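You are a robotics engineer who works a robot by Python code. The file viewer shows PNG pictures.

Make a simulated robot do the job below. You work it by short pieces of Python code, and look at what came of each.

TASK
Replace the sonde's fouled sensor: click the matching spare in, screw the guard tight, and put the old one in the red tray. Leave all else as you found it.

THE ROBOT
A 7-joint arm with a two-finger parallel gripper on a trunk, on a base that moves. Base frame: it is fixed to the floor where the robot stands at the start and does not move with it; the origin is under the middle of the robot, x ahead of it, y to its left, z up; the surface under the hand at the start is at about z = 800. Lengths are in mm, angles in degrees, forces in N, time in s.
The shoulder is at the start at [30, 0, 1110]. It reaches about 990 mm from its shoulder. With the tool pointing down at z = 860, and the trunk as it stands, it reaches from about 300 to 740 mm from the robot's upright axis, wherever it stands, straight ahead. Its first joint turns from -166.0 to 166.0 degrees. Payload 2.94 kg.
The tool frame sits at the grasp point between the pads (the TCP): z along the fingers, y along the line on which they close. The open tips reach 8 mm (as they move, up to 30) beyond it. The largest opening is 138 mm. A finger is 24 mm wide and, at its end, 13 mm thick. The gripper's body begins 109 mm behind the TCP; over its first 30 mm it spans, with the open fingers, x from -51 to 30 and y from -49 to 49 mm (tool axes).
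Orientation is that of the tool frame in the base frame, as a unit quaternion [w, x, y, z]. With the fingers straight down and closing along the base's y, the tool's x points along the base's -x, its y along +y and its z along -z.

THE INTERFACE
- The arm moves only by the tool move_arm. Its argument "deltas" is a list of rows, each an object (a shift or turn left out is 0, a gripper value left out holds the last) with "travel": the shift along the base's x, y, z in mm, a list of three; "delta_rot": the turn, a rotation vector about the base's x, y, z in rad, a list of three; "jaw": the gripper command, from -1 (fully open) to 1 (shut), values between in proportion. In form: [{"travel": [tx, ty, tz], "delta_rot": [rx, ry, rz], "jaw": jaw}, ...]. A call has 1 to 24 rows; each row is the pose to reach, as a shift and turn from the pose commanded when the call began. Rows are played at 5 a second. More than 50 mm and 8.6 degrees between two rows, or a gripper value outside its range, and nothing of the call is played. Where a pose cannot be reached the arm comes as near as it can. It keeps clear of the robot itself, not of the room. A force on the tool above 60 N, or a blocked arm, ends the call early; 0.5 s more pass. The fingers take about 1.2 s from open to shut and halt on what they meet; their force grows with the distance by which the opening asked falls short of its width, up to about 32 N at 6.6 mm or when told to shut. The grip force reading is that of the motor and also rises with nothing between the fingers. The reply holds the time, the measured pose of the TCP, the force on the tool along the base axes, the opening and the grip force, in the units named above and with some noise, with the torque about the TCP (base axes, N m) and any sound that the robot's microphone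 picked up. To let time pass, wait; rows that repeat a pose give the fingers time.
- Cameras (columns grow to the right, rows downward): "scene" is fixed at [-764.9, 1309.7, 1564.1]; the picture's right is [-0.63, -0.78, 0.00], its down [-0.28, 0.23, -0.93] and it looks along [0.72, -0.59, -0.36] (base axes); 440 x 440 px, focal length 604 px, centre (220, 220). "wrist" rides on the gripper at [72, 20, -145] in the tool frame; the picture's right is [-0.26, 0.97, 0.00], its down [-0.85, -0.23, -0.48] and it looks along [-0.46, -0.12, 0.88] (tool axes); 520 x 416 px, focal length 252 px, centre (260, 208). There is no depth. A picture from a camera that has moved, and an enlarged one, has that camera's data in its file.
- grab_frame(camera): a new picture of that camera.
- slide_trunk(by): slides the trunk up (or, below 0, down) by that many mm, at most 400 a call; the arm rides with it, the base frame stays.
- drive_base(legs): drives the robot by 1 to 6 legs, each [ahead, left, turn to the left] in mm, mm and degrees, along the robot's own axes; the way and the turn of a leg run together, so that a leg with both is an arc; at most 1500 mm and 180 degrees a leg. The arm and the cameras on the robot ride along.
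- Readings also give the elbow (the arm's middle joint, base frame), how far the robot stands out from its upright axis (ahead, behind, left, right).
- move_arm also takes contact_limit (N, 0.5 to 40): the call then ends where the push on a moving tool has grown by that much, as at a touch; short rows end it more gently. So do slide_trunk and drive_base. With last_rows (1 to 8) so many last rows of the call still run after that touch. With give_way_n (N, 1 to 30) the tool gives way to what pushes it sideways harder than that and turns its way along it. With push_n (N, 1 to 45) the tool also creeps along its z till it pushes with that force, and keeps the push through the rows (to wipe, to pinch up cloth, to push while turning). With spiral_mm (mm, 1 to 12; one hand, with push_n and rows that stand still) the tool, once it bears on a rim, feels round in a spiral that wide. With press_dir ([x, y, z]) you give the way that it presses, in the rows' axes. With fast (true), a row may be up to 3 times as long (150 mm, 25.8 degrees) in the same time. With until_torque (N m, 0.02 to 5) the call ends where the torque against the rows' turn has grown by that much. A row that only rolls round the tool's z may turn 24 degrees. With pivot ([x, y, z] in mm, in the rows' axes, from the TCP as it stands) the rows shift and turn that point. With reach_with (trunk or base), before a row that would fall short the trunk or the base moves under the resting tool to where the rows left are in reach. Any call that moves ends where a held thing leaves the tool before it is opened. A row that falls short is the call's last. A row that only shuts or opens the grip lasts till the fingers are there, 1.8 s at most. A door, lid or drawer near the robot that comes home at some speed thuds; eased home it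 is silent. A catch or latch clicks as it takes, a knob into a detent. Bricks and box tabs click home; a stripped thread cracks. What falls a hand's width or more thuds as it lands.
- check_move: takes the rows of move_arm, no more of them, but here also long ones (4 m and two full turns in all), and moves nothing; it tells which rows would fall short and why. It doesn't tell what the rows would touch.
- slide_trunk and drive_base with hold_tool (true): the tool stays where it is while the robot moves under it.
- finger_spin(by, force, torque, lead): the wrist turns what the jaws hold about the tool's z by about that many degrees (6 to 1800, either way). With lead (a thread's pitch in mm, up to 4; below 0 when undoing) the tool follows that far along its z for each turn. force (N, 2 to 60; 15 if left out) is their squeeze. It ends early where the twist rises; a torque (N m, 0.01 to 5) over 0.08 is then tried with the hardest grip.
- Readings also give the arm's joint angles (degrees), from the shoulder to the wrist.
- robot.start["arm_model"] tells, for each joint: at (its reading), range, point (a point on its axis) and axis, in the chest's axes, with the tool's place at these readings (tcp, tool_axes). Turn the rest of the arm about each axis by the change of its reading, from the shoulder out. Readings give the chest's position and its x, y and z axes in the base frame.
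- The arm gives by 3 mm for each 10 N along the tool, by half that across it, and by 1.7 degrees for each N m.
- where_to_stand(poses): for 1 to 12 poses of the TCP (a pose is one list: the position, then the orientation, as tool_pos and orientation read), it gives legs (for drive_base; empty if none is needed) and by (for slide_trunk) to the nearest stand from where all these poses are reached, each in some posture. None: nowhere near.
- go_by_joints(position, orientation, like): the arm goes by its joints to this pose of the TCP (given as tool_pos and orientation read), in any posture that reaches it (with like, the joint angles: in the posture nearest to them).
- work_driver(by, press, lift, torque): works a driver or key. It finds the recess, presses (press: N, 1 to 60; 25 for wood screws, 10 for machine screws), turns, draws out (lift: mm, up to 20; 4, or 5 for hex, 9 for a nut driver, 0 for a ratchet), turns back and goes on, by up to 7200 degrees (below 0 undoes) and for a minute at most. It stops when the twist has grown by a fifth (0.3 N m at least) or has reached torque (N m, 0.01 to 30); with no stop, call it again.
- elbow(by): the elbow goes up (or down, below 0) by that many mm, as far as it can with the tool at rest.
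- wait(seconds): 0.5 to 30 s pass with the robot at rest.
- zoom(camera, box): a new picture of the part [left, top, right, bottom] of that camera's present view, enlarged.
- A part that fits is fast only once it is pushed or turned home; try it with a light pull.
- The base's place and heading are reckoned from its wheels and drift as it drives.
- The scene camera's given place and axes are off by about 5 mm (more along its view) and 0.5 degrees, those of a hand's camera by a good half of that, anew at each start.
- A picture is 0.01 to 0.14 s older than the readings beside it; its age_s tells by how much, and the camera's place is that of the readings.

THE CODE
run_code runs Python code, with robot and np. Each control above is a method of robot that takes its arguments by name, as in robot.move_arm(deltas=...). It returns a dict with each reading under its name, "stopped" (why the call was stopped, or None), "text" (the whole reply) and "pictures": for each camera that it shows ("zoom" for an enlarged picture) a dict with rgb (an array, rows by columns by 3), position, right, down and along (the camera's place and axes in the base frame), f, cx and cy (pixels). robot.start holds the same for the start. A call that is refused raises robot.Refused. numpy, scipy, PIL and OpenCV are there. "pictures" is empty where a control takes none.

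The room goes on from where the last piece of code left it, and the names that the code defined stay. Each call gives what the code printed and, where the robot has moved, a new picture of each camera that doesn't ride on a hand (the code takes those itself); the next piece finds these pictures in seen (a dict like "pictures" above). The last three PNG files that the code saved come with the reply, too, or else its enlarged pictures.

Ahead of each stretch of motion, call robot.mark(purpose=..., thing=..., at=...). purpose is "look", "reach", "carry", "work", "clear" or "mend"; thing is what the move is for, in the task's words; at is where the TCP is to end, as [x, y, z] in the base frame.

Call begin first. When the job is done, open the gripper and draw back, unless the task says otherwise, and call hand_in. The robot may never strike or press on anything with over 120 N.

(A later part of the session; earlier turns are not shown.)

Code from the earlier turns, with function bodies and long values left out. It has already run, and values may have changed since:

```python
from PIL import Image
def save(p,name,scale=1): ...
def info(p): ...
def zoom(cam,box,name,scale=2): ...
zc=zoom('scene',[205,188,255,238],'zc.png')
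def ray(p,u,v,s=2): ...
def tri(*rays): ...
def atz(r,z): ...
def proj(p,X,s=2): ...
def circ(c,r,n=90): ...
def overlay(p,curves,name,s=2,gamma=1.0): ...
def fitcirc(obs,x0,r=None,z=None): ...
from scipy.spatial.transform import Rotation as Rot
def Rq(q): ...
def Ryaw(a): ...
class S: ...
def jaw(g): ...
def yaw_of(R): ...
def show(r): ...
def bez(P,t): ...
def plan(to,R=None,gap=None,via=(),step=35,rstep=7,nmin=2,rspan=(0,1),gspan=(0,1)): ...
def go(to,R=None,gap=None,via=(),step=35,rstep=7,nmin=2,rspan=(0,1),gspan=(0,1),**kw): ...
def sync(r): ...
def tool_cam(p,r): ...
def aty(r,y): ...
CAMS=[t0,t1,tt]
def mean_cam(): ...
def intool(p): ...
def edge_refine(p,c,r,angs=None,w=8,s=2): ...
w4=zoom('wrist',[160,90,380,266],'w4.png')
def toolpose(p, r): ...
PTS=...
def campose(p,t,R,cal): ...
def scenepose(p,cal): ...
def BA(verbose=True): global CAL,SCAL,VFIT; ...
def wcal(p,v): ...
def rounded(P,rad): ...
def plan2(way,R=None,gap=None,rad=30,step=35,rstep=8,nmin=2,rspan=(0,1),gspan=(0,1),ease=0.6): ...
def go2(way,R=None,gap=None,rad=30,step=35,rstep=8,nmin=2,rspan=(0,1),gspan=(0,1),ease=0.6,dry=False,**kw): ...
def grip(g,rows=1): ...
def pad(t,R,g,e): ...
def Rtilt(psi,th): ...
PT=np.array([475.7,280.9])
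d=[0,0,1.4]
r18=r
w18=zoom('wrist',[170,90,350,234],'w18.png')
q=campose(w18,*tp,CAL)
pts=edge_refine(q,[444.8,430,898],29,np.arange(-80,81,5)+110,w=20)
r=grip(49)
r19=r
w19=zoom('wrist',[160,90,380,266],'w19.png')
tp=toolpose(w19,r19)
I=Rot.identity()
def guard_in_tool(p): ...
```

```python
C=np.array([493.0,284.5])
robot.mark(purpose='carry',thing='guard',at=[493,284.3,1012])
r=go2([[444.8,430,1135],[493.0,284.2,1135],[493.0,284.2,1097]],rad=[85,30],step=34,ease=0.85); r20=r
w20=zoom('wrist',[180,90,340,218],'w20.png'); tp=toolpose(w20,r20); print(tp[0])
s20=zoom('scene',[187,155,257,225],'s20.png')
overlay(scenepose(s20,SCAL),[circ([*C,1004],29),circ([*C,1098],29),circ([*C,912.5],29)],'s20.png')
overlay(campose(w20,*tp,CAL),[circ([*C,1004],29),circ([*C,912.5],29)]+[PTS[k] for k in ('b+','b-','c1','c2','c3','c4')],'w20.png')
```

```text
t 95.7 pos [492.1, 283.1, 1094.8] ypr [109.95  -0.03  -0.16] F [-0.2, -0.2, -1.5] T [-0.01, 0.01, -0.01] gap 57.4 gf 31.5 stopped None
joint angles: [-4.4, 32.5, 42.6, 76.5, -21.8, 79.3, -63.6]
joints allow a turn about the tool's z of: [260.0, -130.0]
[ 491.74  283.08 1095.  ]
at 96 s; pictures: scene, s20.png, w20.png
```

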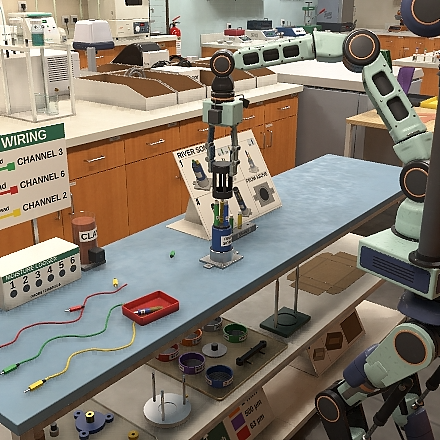

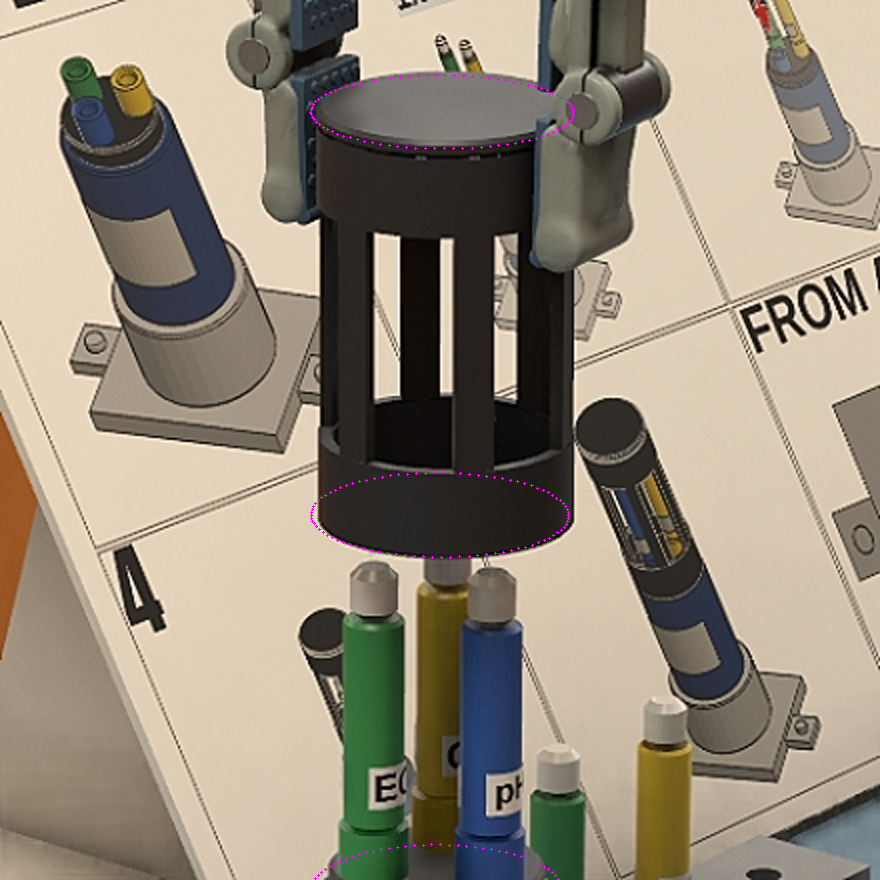

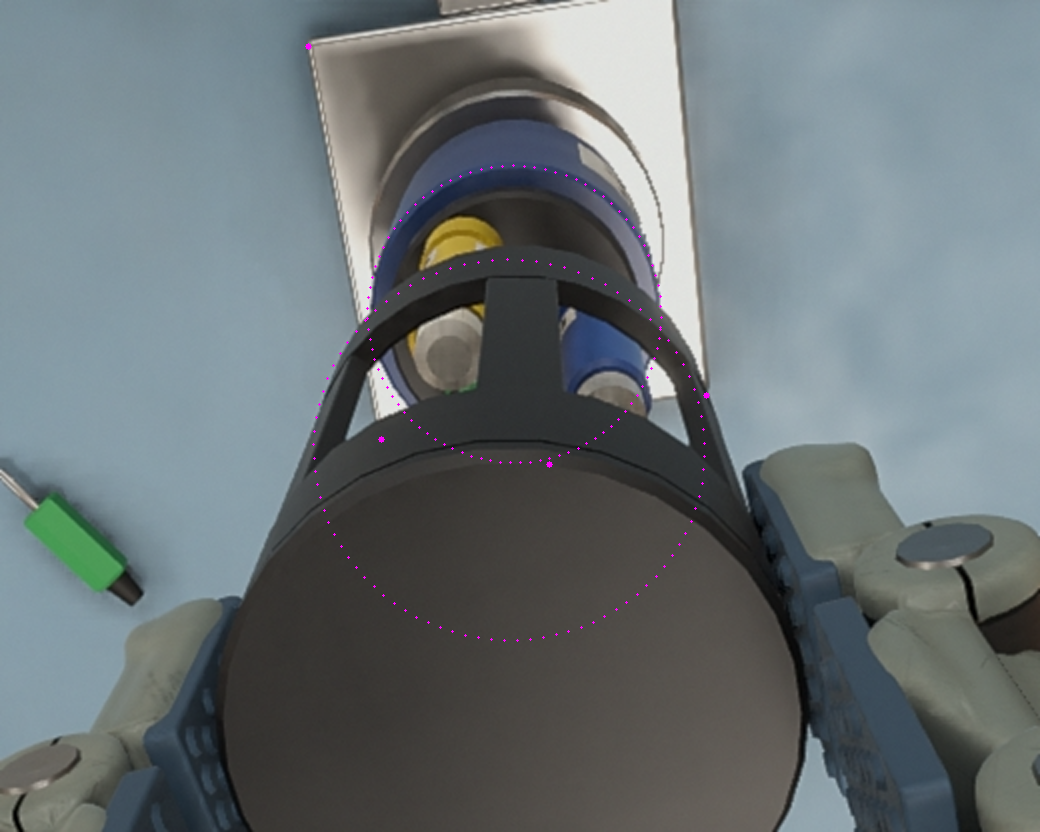

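```python
r=go2([[493.5,285.0,1090],[493.5,285.0,1028]],rad=3,step=10,contact_limit=5); r21=r
w21=zoom('wrist',[180,90,340,218],'w21.png'); tp=toolpose(w21,r21); print(tp[0])
s21=zoom('scene',[187,180,257,250],'s21.png')
zz=tp[0][2]
overlay(scenepose(s21,SCAL),[circ([*C,zz-92.5],29),circ([*C,zz+2],29),circ([*C,912.5],29)],'s21.png')
overlay(campose(w21,*tp,CAL),[circ([*C,zz-92.5],29),circ([*C,912.5],29)]+[PTS[k] for k in ('b+','b-','c1','c2','c3','c4')],'w21.png')
```

```text
t 98.9 pos [493.4, 284.8, 1026.1] ypr [109.95  -0.03  -0.16] F [0.0, 1.0, -0.8] T [0.01, 0.01, 0.0] gap 57.4 gf 31.6 stopped None
joint angles: [-4.7, 35.5, 40.7, 83.4, -23.9, 69.9, -61.7]
joints allow a turn about the tool's z of: [260.0, -130.0]
[ 493.24  284.8  1026.21]
at 99 s; pictures: scene, s21.png, w21.png
```

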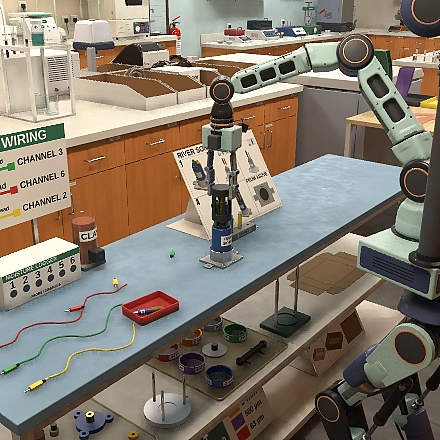

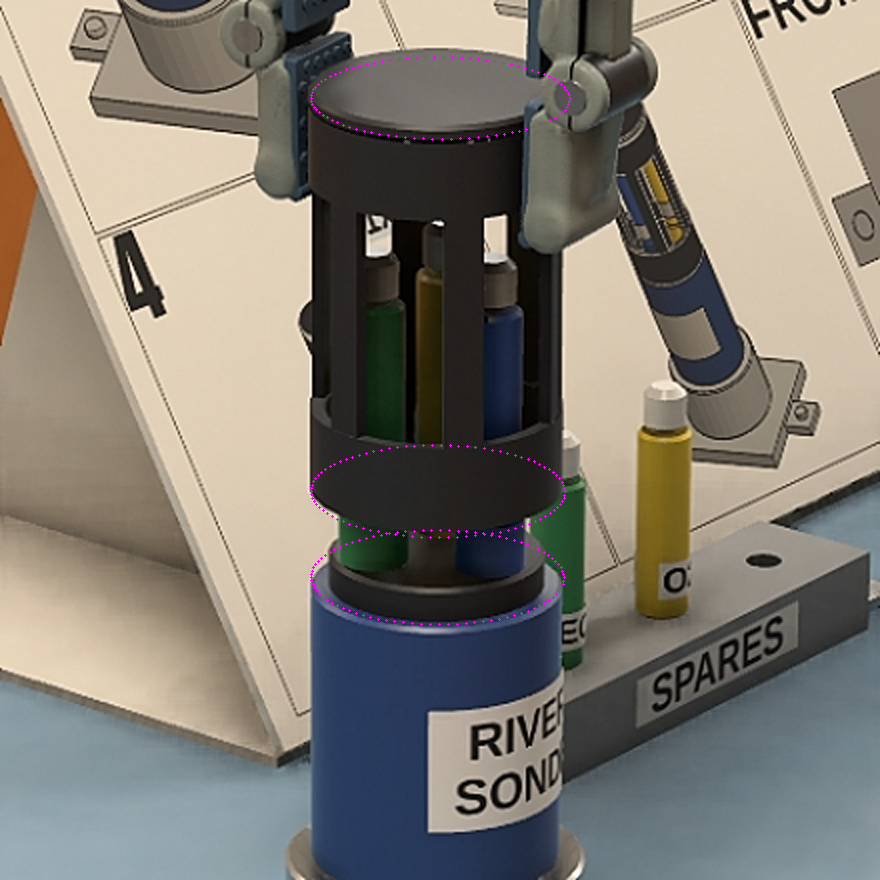

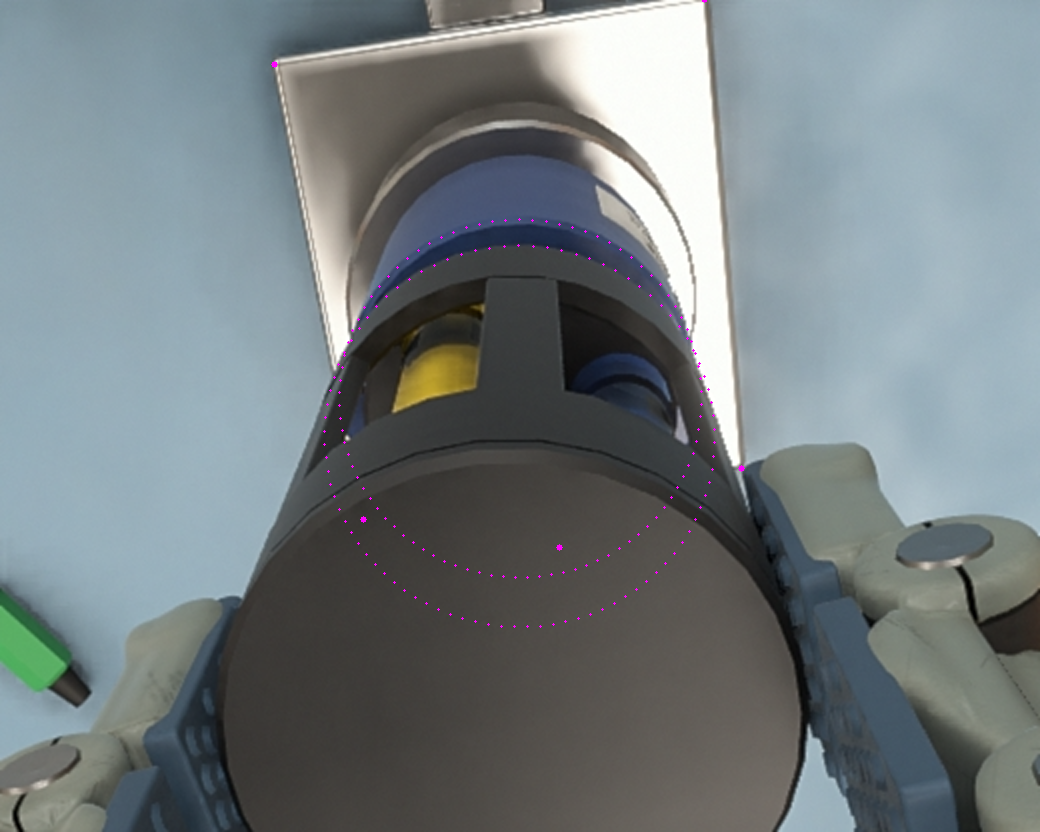

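```python
r=go([493.4,284.9,1006],step=4,contact_limit=6); r22=r
w22=zoom('wrist',[180,90,340,218],'w22.png'); tp=toolpose(w22,r22); print(tp[0])
s22=zoom('scene',[187,180,257,250],'s22.png')
```

```text
t 100.8 pos [492.4, 284.9, 1010.3] ypr [110.04   0.13  -0.19] F [0.2, 0.4, 0.7] T [-0.07, 0.11, -0.04] gap 57.4 gf 31.3 stopped stopped in row 7: the force on the tool changed by as much as was asked; the commanded pose now lies on the row's line, as far along as the tool got
joint angles: [-5.0, 36.5, 40.1, 84.6, -24.5, 68.1, -61.1]
joints allow a turn about the tool's z of: [290.0, -130.0]
stopped in row 7: the force on the tool changed by as much as was asked; the commanded pose now lies on the row's line, as far along as the tool got
[ 492.55  285.45 1010.08]
at 101 s; pictures: scene, w22.png, s22.png
```

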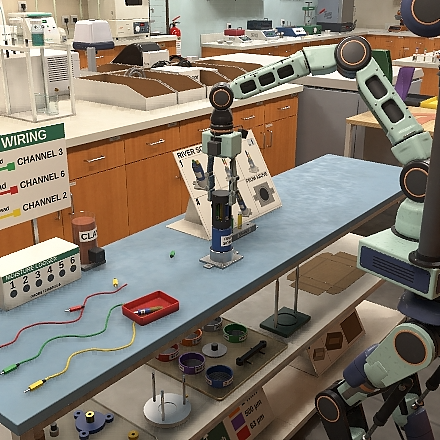

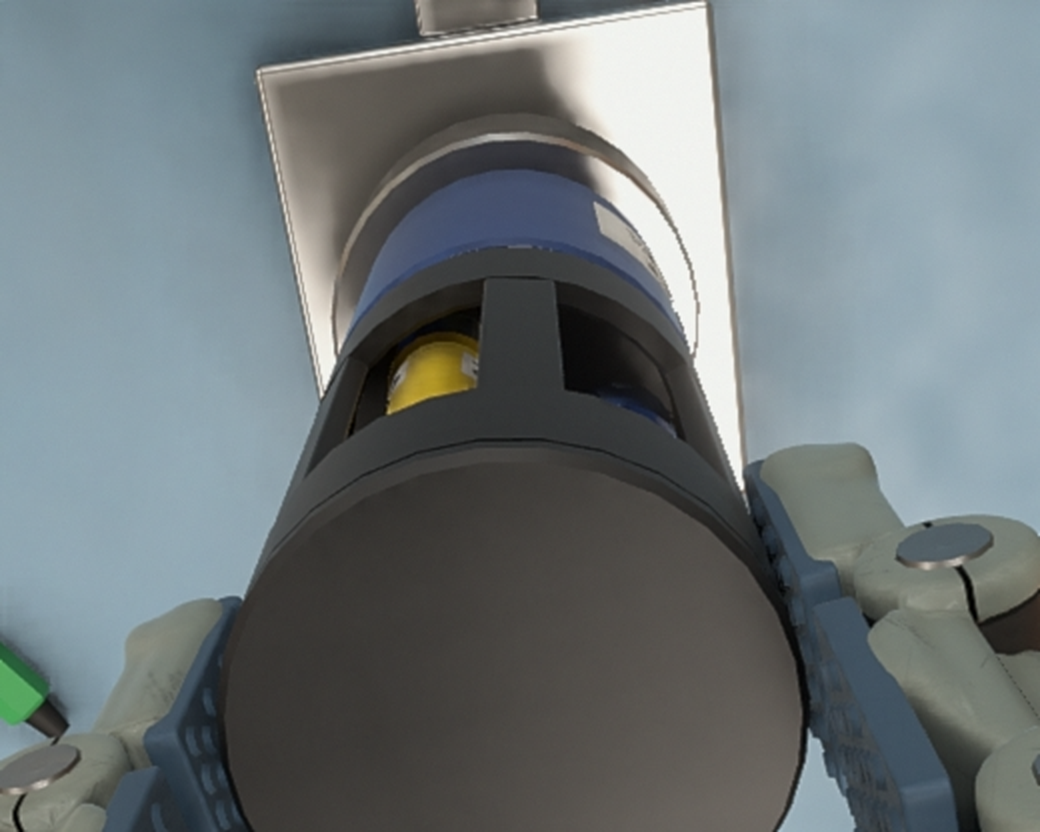

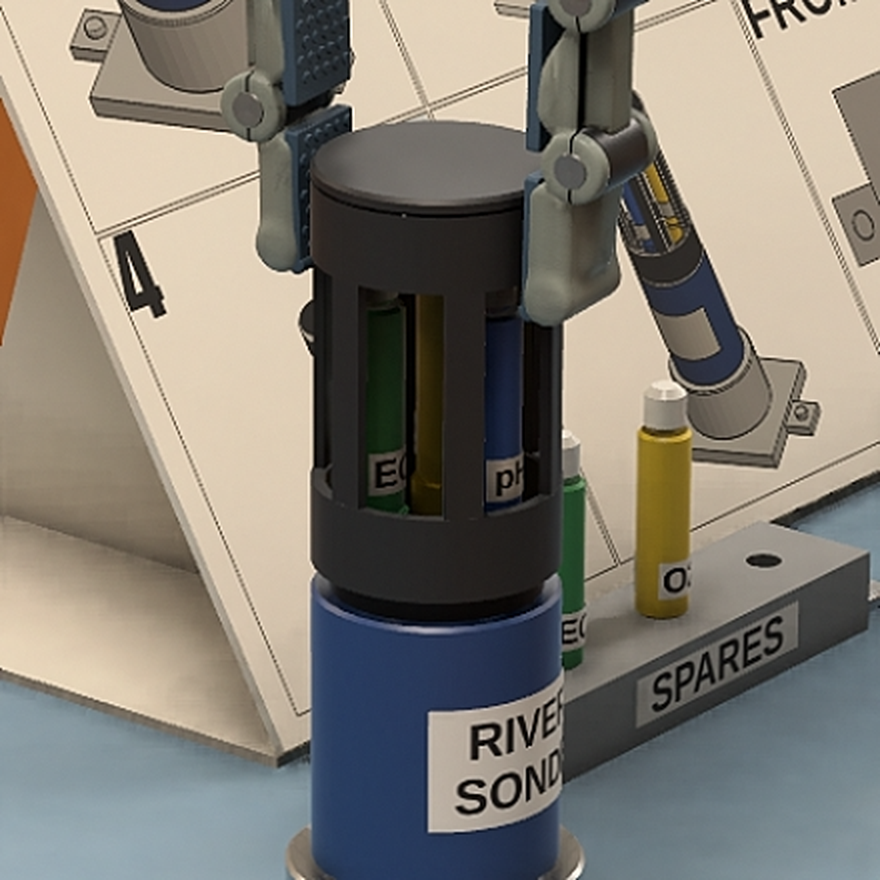

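```python
robot.mark(purpose='work',thing='guard',at=[493,284.6,1004])
def roll_rows(total,maxstep=22,ease=0.35):
    for n in range(2,40):
        u=np.arange(n+1)/n; s=(1-ease)*u+ease*(3*u**2-2*u**3)
        if np.abs(np.diff(s*total)).max()<=maxstep: break
    return [{'delta_rot':[0,0,float(np.radians(a))]} for a in (s*total)[1:]]
r=robot.move_arm(deltas=roll_rows(-215,20),push_n=6,until_torque=0.4); show(r); r23=r
s23=zoom('scene',[187,180,257,250],'s23.png')
w23=zoom('wrist',[180,90,340,218],'w23.png'); tp=toolpose(w23,r23); print(tp[0])
```

```text
t 103.9 pos [493.2, 284.3, 1008.3] ypr [-104.95   -0.16   -0.02] F [-4.3, -5.2, 4.5] T [-0.03, 0.03, 0.05] gap 57.4 gf 31.4 stopped None
joint angles: [-36.9, 31.1, -7.5, 85.0, 4.1, 64.1, 133.7]
joints allow a turn about the tool's z of: [70.0, -350.0]
[ 493.3   284.07 1008.4 ]
at 104 s; pictures: scene, s23.png, w23.png
```

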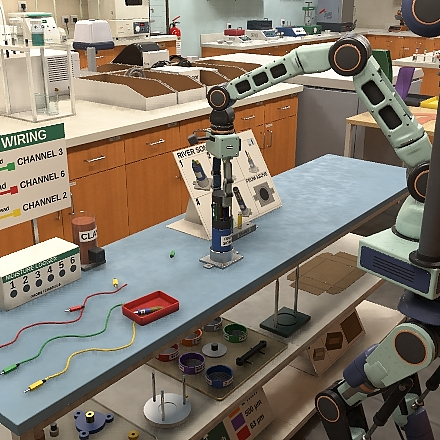

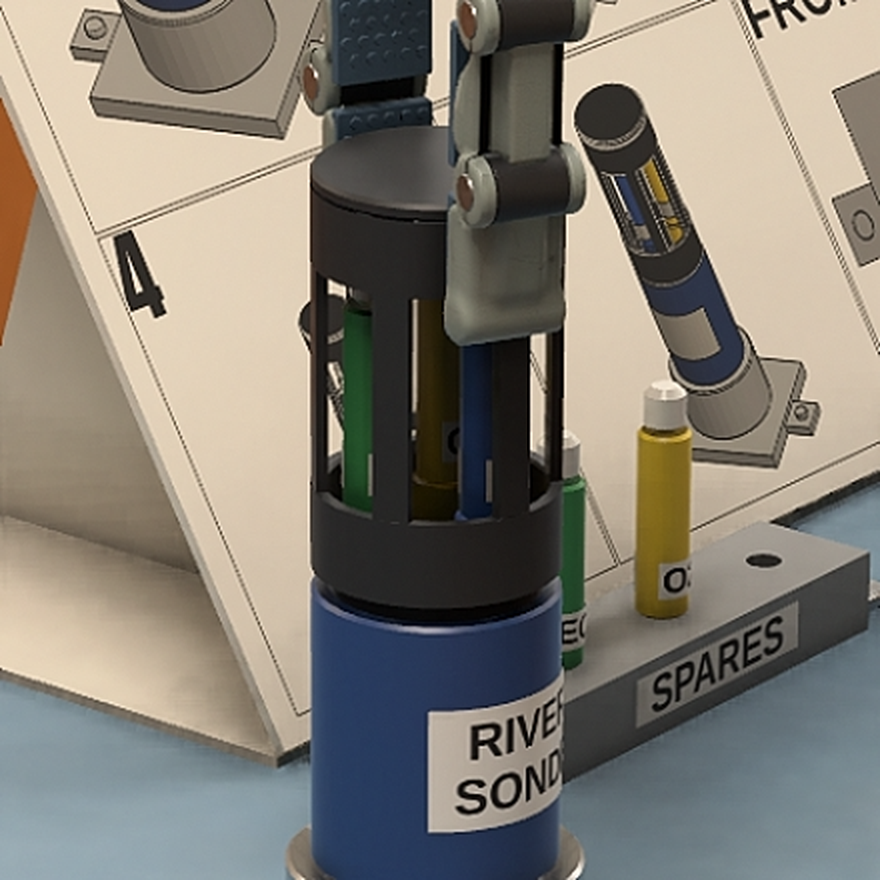

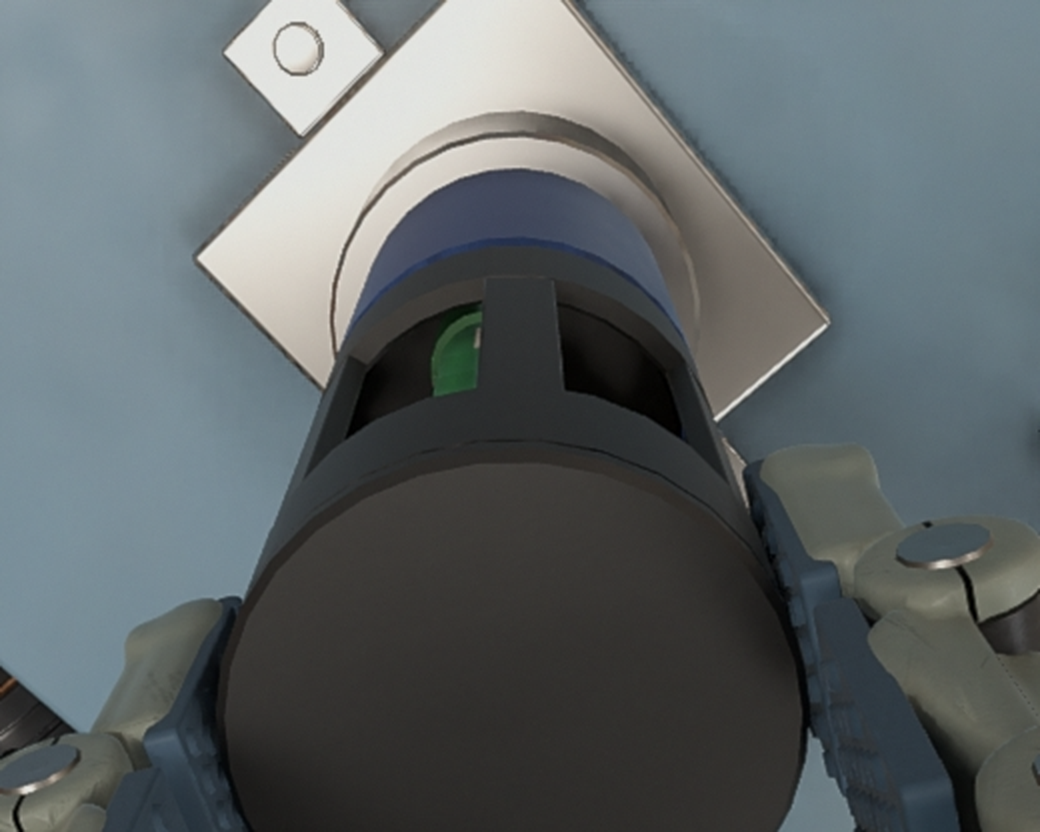

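```python
def regrip(back,shift=(0,0,0)):
    sh=[float(x) for x in shift]
    rows=[{'jaw':jaw(68)}]+[dict(w,travel=sh) for w in roll_rows(back,23.5)]
    rows.append(dict(rows[-1],jaw=jaw(48)))
    r=robot.move_arm(deltas=rows); show(r); return r
r=regrip(290,(-0.5,-0.6,1.0))
if not r['stopped']:
    r=robot.move_arm(deltas=roll_rows(-300,21),push_n=4,until_torque=0.4); show(r)
r24=r
s24=zoom('scene',[187,180,257,250],'s24.png')
```

```text
t 109.7 pos [493.6, 284.7, 1008.4] ypr [-175.19   -0.11    0.  ] F [-2.7, -2.1, -0.3] T [0.03, 0.01, 0.04] gap 57.4 gf 32.0 stopped None
joint angles: [2.2, 41.1, 52.8, 85.1, -33.9, 70.5, -129.7]
joints allow a turn about the tool's z of: [360.0, -60.0]
t 113.7 pos [493.0, 285.4, 1006.4] ypr [-115.16   -0.19    0.12] F [-0.7, -1.4, 4.5] T [-0.04, 0.09, 0.03] gap 57.4 gf 31.2 stopped None
joint angles: [-40.5, 31.5, -12.9, 85.3, 7.6, 63.9, 141.3]
joints allow a turn about the tool's z of: [60.0, -360.0]
at 114 s; pictures: scene, s24.png
```

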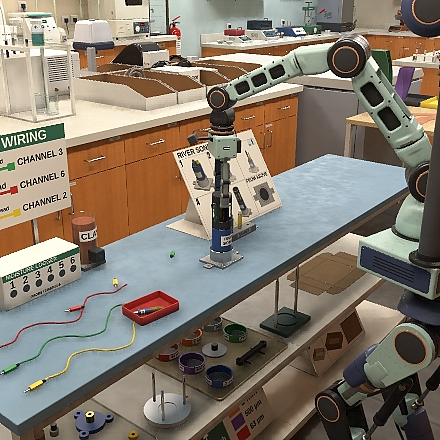

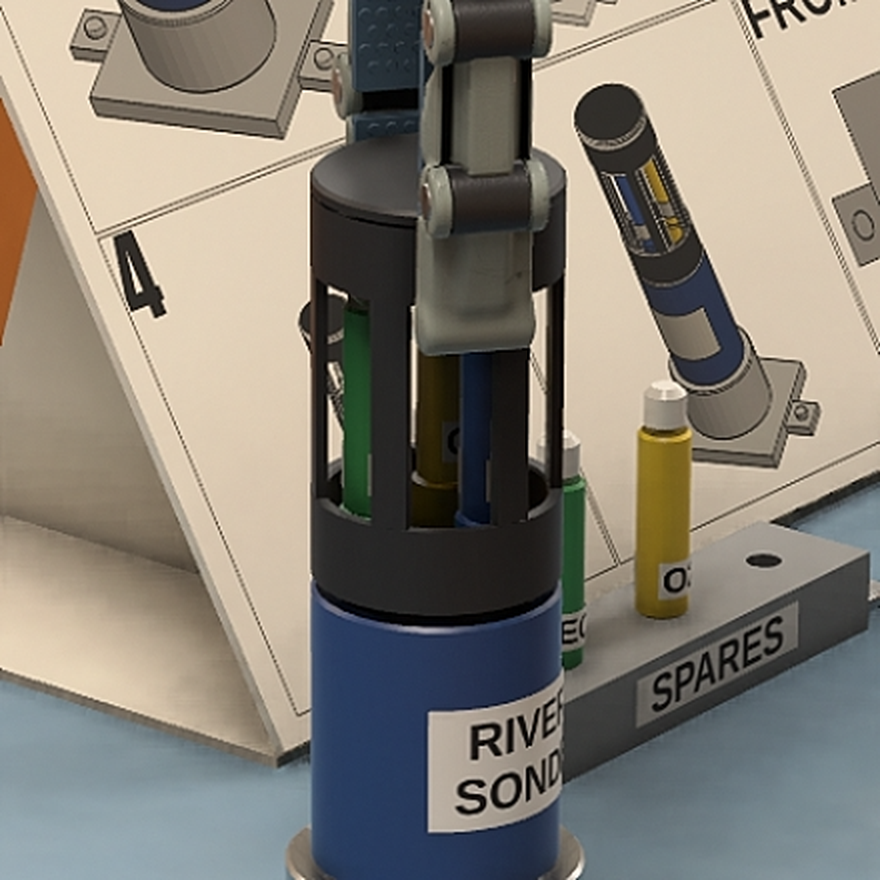

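```python
r=regrip(300,(-0.2,-0.2,1.0))
if not r['stopped']:
    r=robot.move_arm(deltas=roll_rows(-300,21),push_n=4,until_torque=0.4); show(r)
r25=r
s25=zoom('scene',[205,188,255,238],'s25.png')
```

```text
t 118.7 pos [493.3, 285.3, 1006.2] ypr [-174.84   -0.35   -0.1 ] F [-1.0, 1.1, -0.2] T [-0.01, 0.0, 0.0] gap 56.8 gf 31.1 stopped None
joint angles: [1.1, 40.0, 50.5, 85.7, -32.3, 69.3, -130.9]
joints allow a turn about the tool's z of: [360.0, -60.0]
t 122.5 pos [492.7, 283.9, 1004.2] ypr [-115.16   -0.06   -0.1 ] F [-0.7, -0.2, 3.0] T [-0.04, 0.03, 0.01] gap 56.8 gf 31.4 stopped None
joint angles: [-42.0, 31.8, -15.0, 85.5, 8.6, 63.8, 140.5]
joints allow a turn about the tool's z of: [60.0, -360.0]
at 123 s; pictures: scene, s25.png
```

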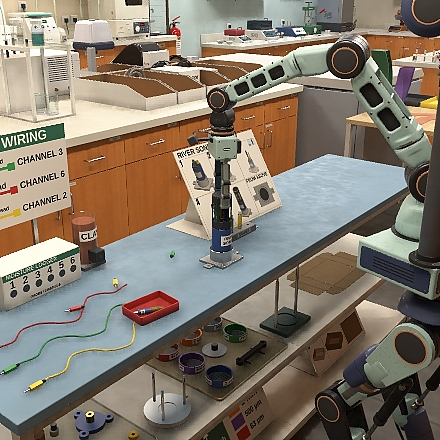

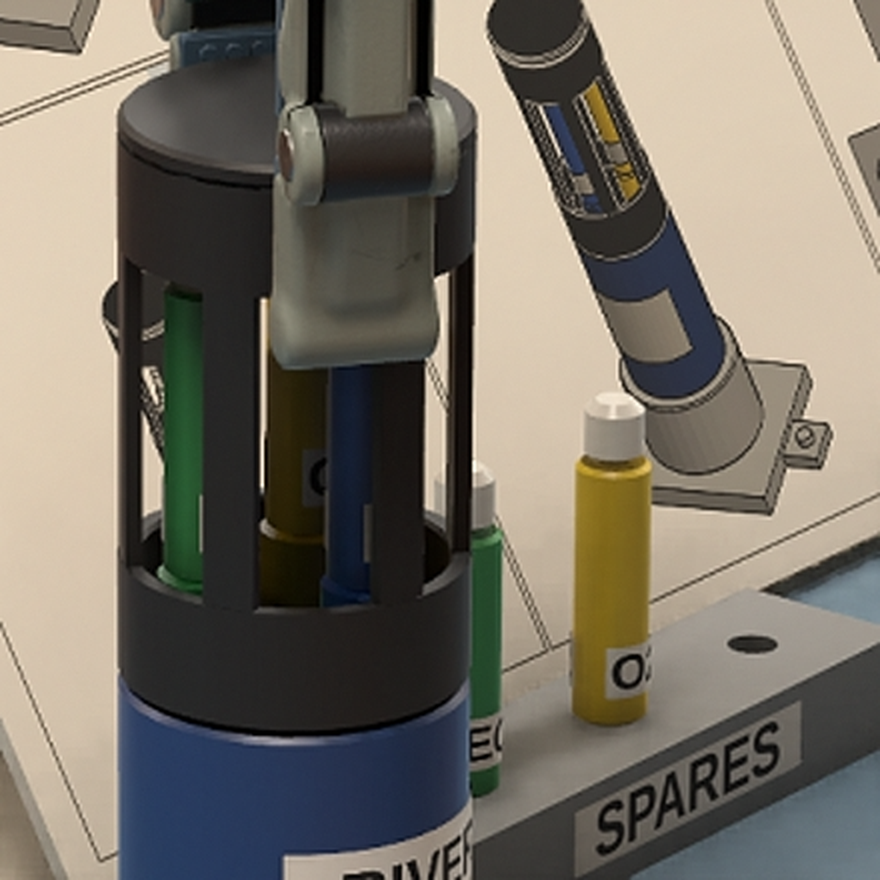

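```python
r=regrip(300,(0,0,0.8))
if not r['stopped']:
    steps=[14,20]+[22]*8+[18,12,8]+[6]*11
    rows=[{'delta_rot':[0,0,float(-np.radians(a))]} for a in np.cumsum(steps)]; print(len(rows),sum(steps))
    r=robot.move_arm(deltas=rows,push_n=4,until_torque=0.8); show(r)
r26=r
s26=zoom('scene',[205,188,255,238],'s26.png')
w26=zoom('wrist',[160,90,380,266],'w26.png')
```

```text
t 127.2 pos [493.1, 284.7, 1002.9] ypr [-174.73    0.11   -0.12] F [0.0, -0.2, -0.7] T [0.0, -0.02, 0.02] gap 57.6 gf 26.8 stopped None
joint angles: [0.0, 39.8, 48.6, 85.5, -31.0, 68.8, -132.0]
joints allow a turn about the tool's z of: [360.0, -60.0]
24 314
t 133.3 pos [493.8, 284.5, 998.9] ypr [-128.3    -0.36    0.3 ] F [-0.2, 0.8, 2.2] T [-0.01, -0.04, 0.47] gap 57.6 gf 28.2 stopped None
joint angles: [-45.1, 32.6, -19.5, 86.1, 11.7, 63.0, 151.4]
joints allow a turn about the tool's z of: [50.0, -360.0]
at 133 s; pictures: scene, s26.png, w26.png
```

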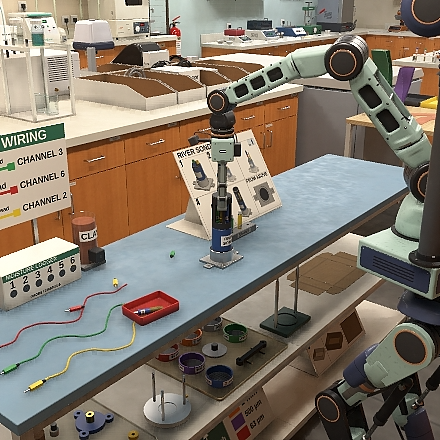

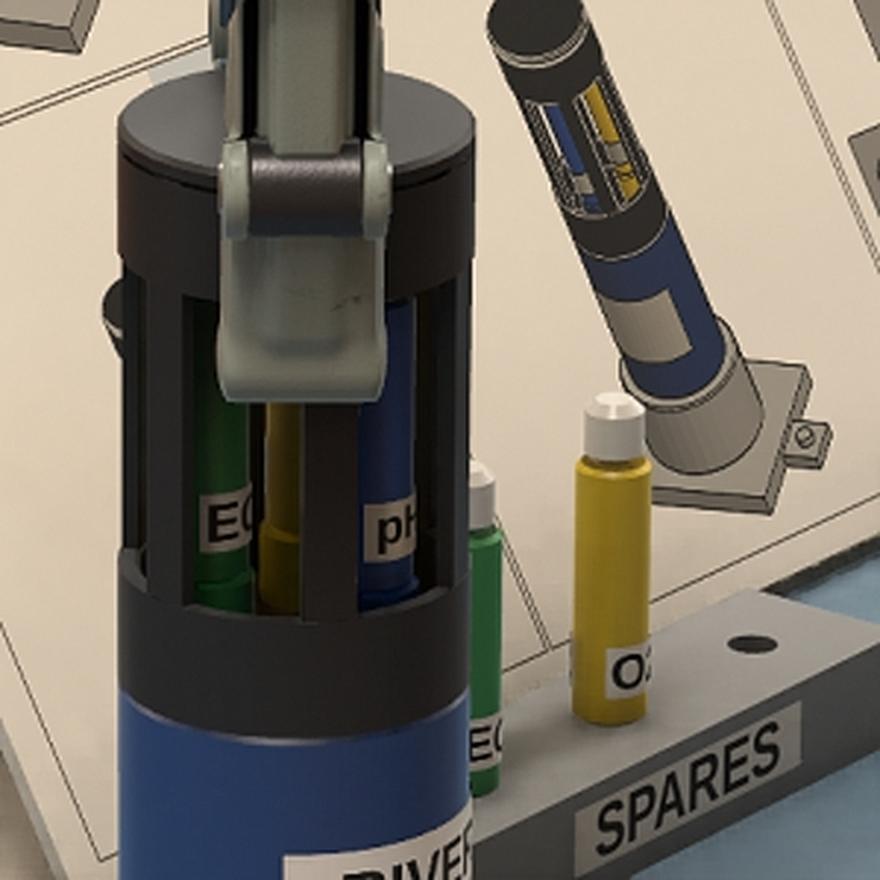

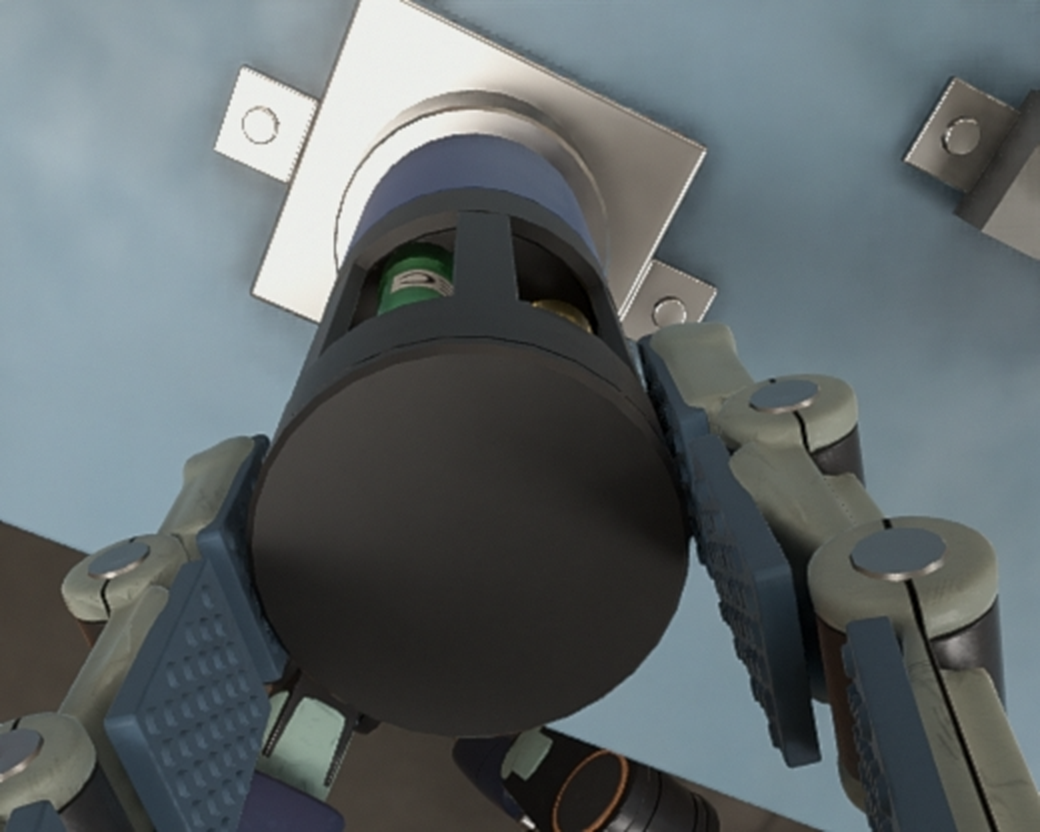

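```python
rows=[{'jaw':1}]+[{'delta_rot':[0,0,float(-np.radians(a))],'jaw':1} for a in (3,6,9,12,15)]
r=robot.move_arm(deltas=rows,until_torque=0.6); show(r); r27=r
s27=zoom('scene',[205,188,255,238],'s27.png')
w27=zoom('wrist',[160,90,380,266],'w27.png')
```

```text
t 134.9 pos [492.7, 283.1, 998.1] ypr [-142.91    0.22   -0.07] F [-1.6, -2.2, 2.9] T [0.02, -0.02, 0.6] gap 57.1 gf 26.9 stopped None
joint angles: [-47.3, 33.3, -22.7, 85.9, 13.6, 63.7, 164.7]
joints allow a turn about the tool's z of: [30.0, -360.0]
at 135 s; pictures: scene, s27.png, w27.png
```

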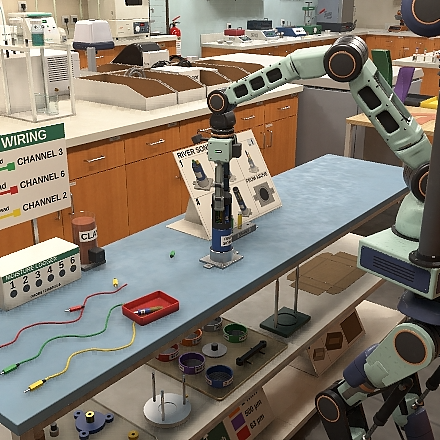

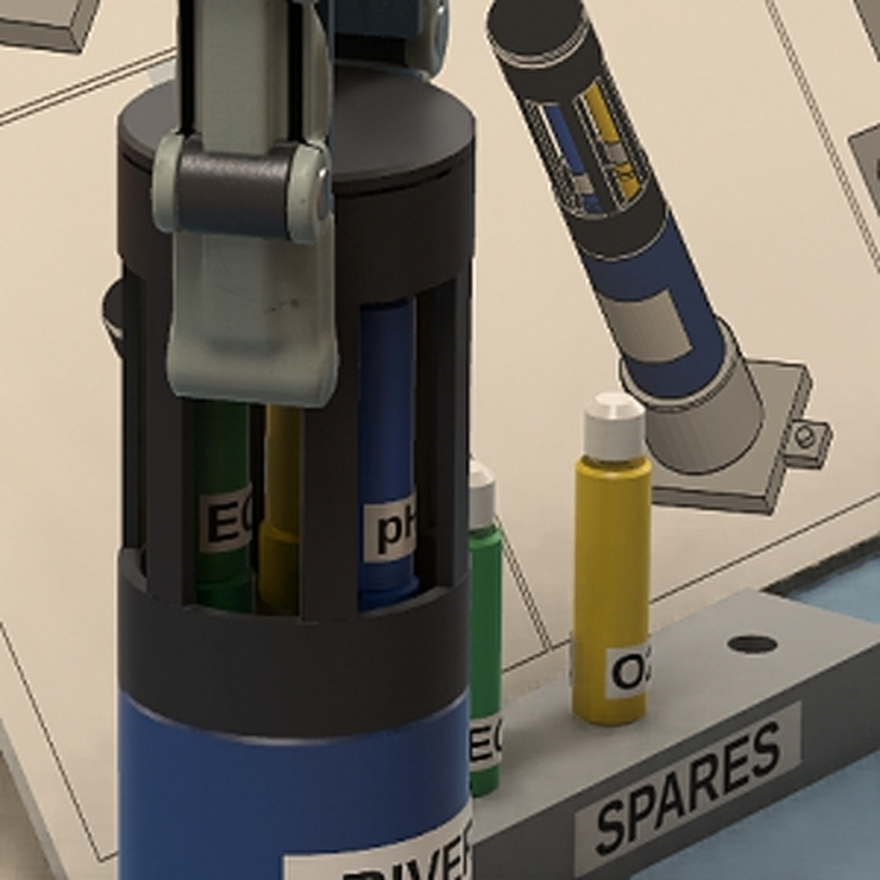

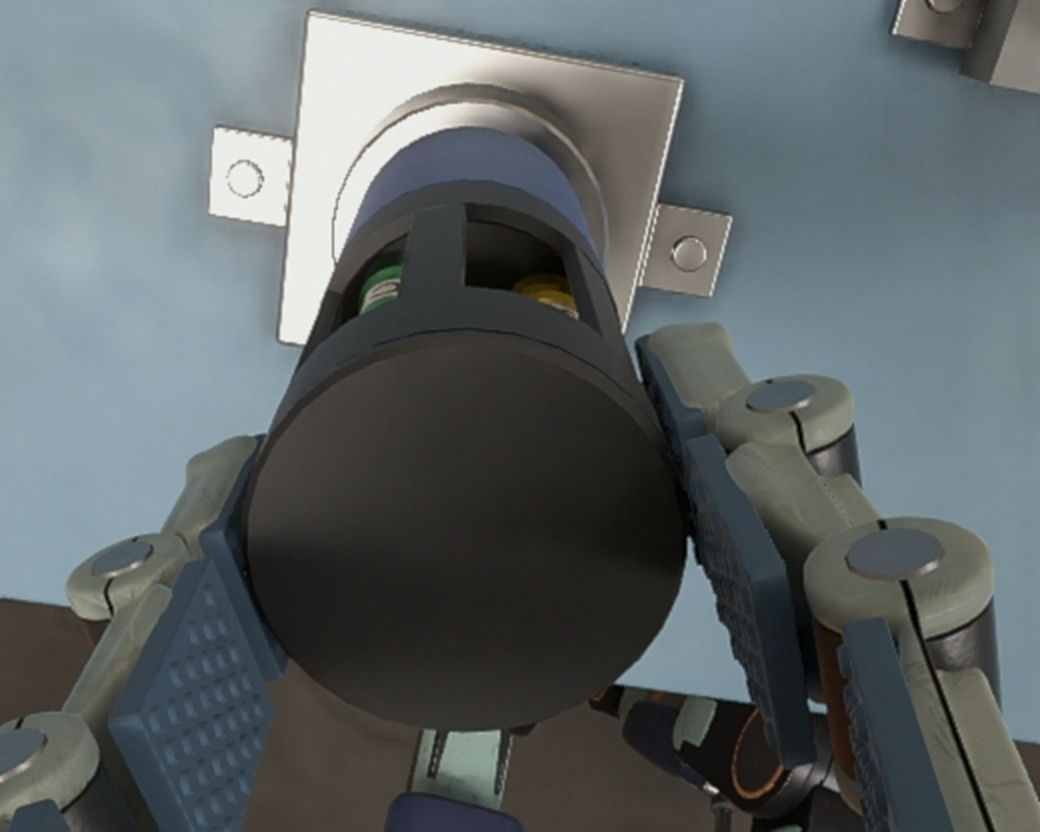

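```python
from scipy.ndimage import gaussian_filter1d
def prof(p,x0,x1,y0,y1): return np.asarray(p['rgb']).astype(float)[y0:y1,x0:x1].mean(1)
def edge(p,x0,x1,y0,y1):
    v=prof(p,x0,x1,y0,y1).mean(1); g=np.abs(np.diff(v)); i=np.argmax(g); s=slice(max(i-2,0),i+3); return y0+1+(g[s]*np.arange(len(g))[s]).sum()/g[s].sum()
for b in [(190,196,25,50),(205,211,25,55),(220,224,30,58),(72,76,35,60),(300,312,185,205),(360,366,385,420)]:
    print(b,[round(edge(p,*b),2) for p in (zc,s25,s26,s27)])
a=np.hstack([np.asarray(p['rgb'])[270:400,50:245] for p in (zc,s27)])
Image.fromarray(a.astype(np.uint8)).resize((a.shape[1]*3,a.shape[0]*3),Image.LANCZOS).save('cmp.png')
```

```text
(190, 196, 25, 50) [np.float64(35.49), np.float64(37.74), np.float64(35.81), np.float64(31.46)]
(205, 211, 25, 55) [np.float64(39.41), np.float64(48.64), np.float64(39.28), np.float64(35.25)]
(220, 224, 30, 58) [np.float64(45.12), np.float64(40.78), np.float64(45.1), np.float64(45.1)]
(72, 76, 35, 60) [np.float64(44.8), np.float64(40.24), np.float64(44.37), np.float64(44.28)]
(300, 312, 185, 205) [np.float64(196.04), np.float64(202.46), np.float64(202.49), np.float64(202.45)]
(360, 366, 385, 420) [np.float64(396.36), np.float64(396.33), np.float64(396.31), np.float64(396.37)]
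at 135 s; pictures: cmp.png
```

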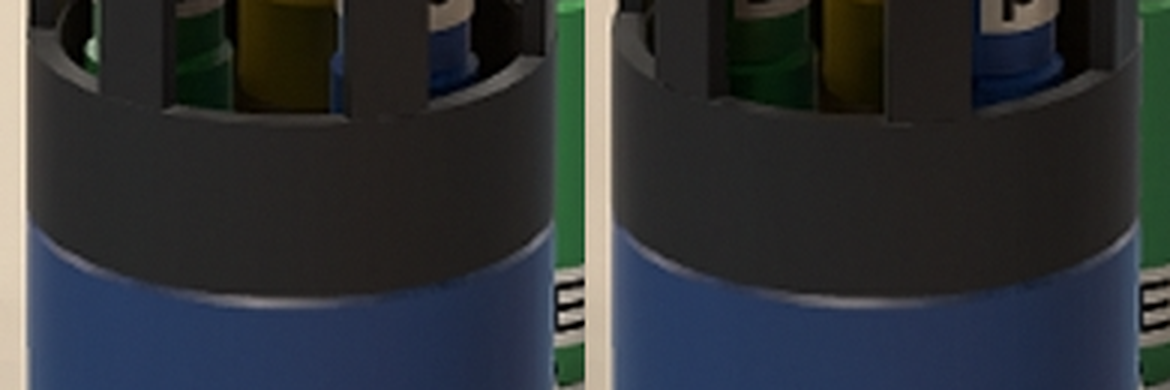

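```python
sync(r27); S.gap=57
robot.mark(purpose='clear',thing='guard',at=[460,265,1160])
grip(80)
r=go2([[S.pos[0],S.pos[1],1090],[460,265,1160]],gap=138,rad=40,step=32,gspan=(0.0,0.9))
wf=robot.grab_frame(camera='wrist')['pictures']['wrist']; save(wf,'wf.png',2)
sf=zoom('scene',[185,185,275,275],'sf.png')
sf2=zoom('scene',[100,235,210,345],'sf2.png')
```

```text
t 135.7 pos [493.1, 286.0, 996.9] ypr [-143.89    0.11   -0.04] F [-0.2, -1.0, 0.0] T [-0.01, 0.05, -0.01] gap 80.0 gf 0.1 stopped None
mean force: [-0.42, -0.84, 0.52]
joint angles: [-47.4, 33.5, -22.9, 85.8, 13.7, 63.7, 165.7]
joints allow a turn about the tool's z of: [30.0, -360.0]
t 137.6 pos [459.9, 267.0, 1158.7] ypr [-143.89   -0.36   -0.  ] F [-0.8, -0.6, -0.9] T [-0.01, 0.02, 0.02] gap 137.6 gf 0.1 stopped None
joint angles: [-50.0, 20.9, -25.2, 77.6, 8.6, 83.0, 169.3]
joints allow a turn about the tool's z of: [0.0, -360.0]
at 138 s; pictures: scene, wf.png, sf.png, sf2.png
```

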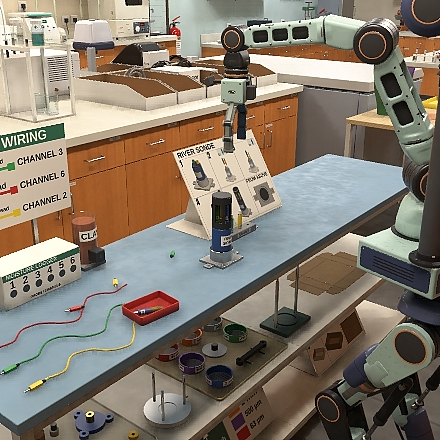

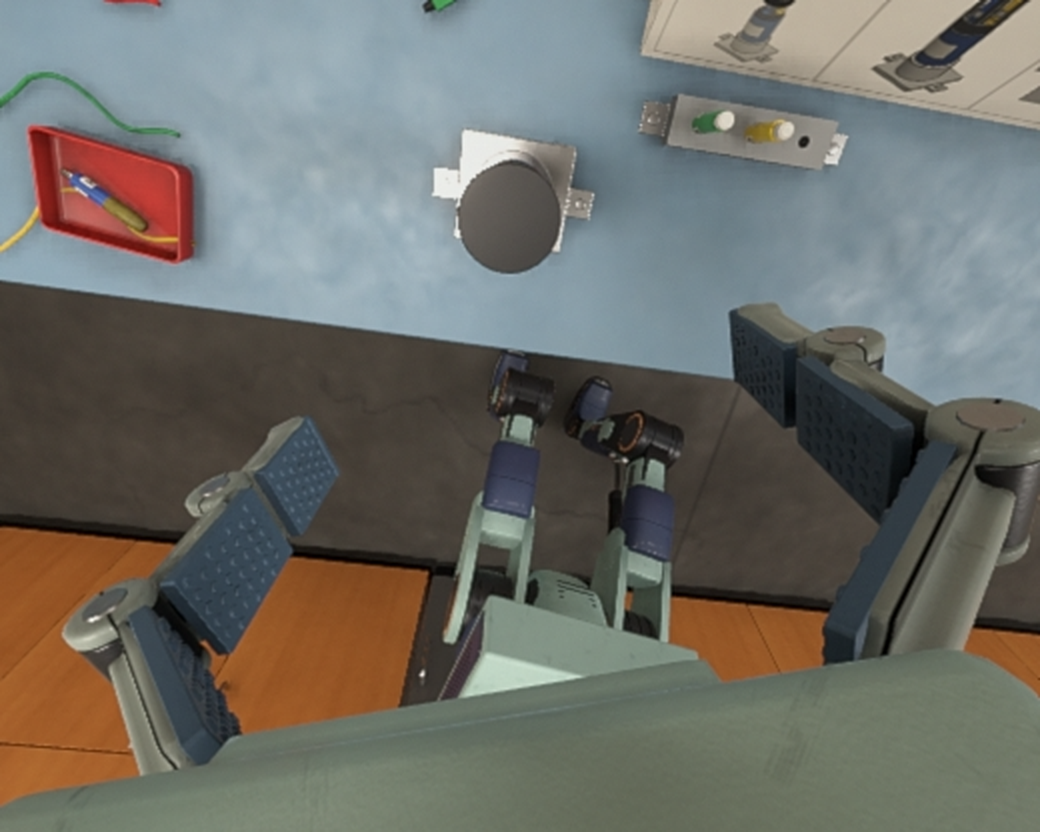

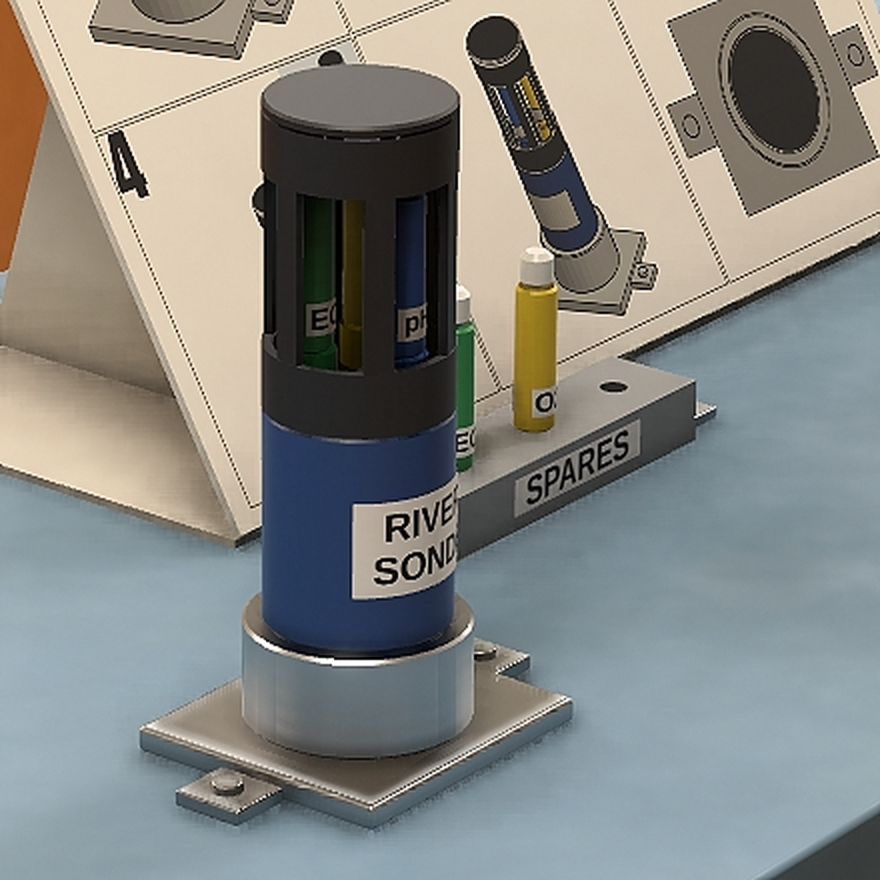

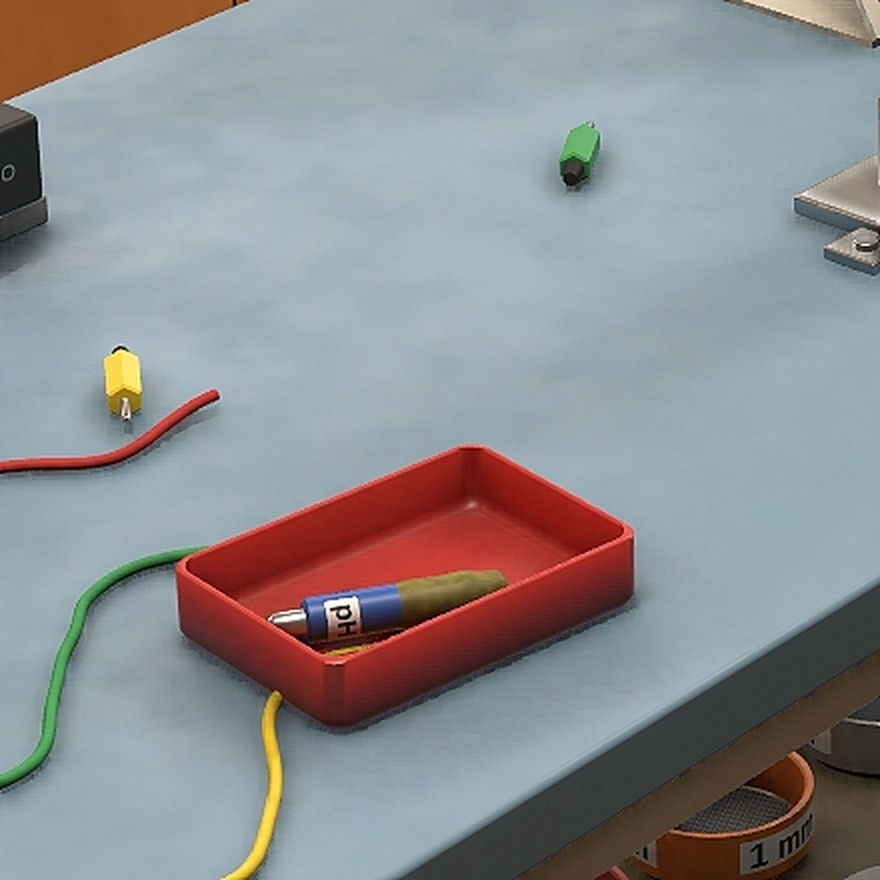

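Request:
hand_in()

```text
Handed in.
```

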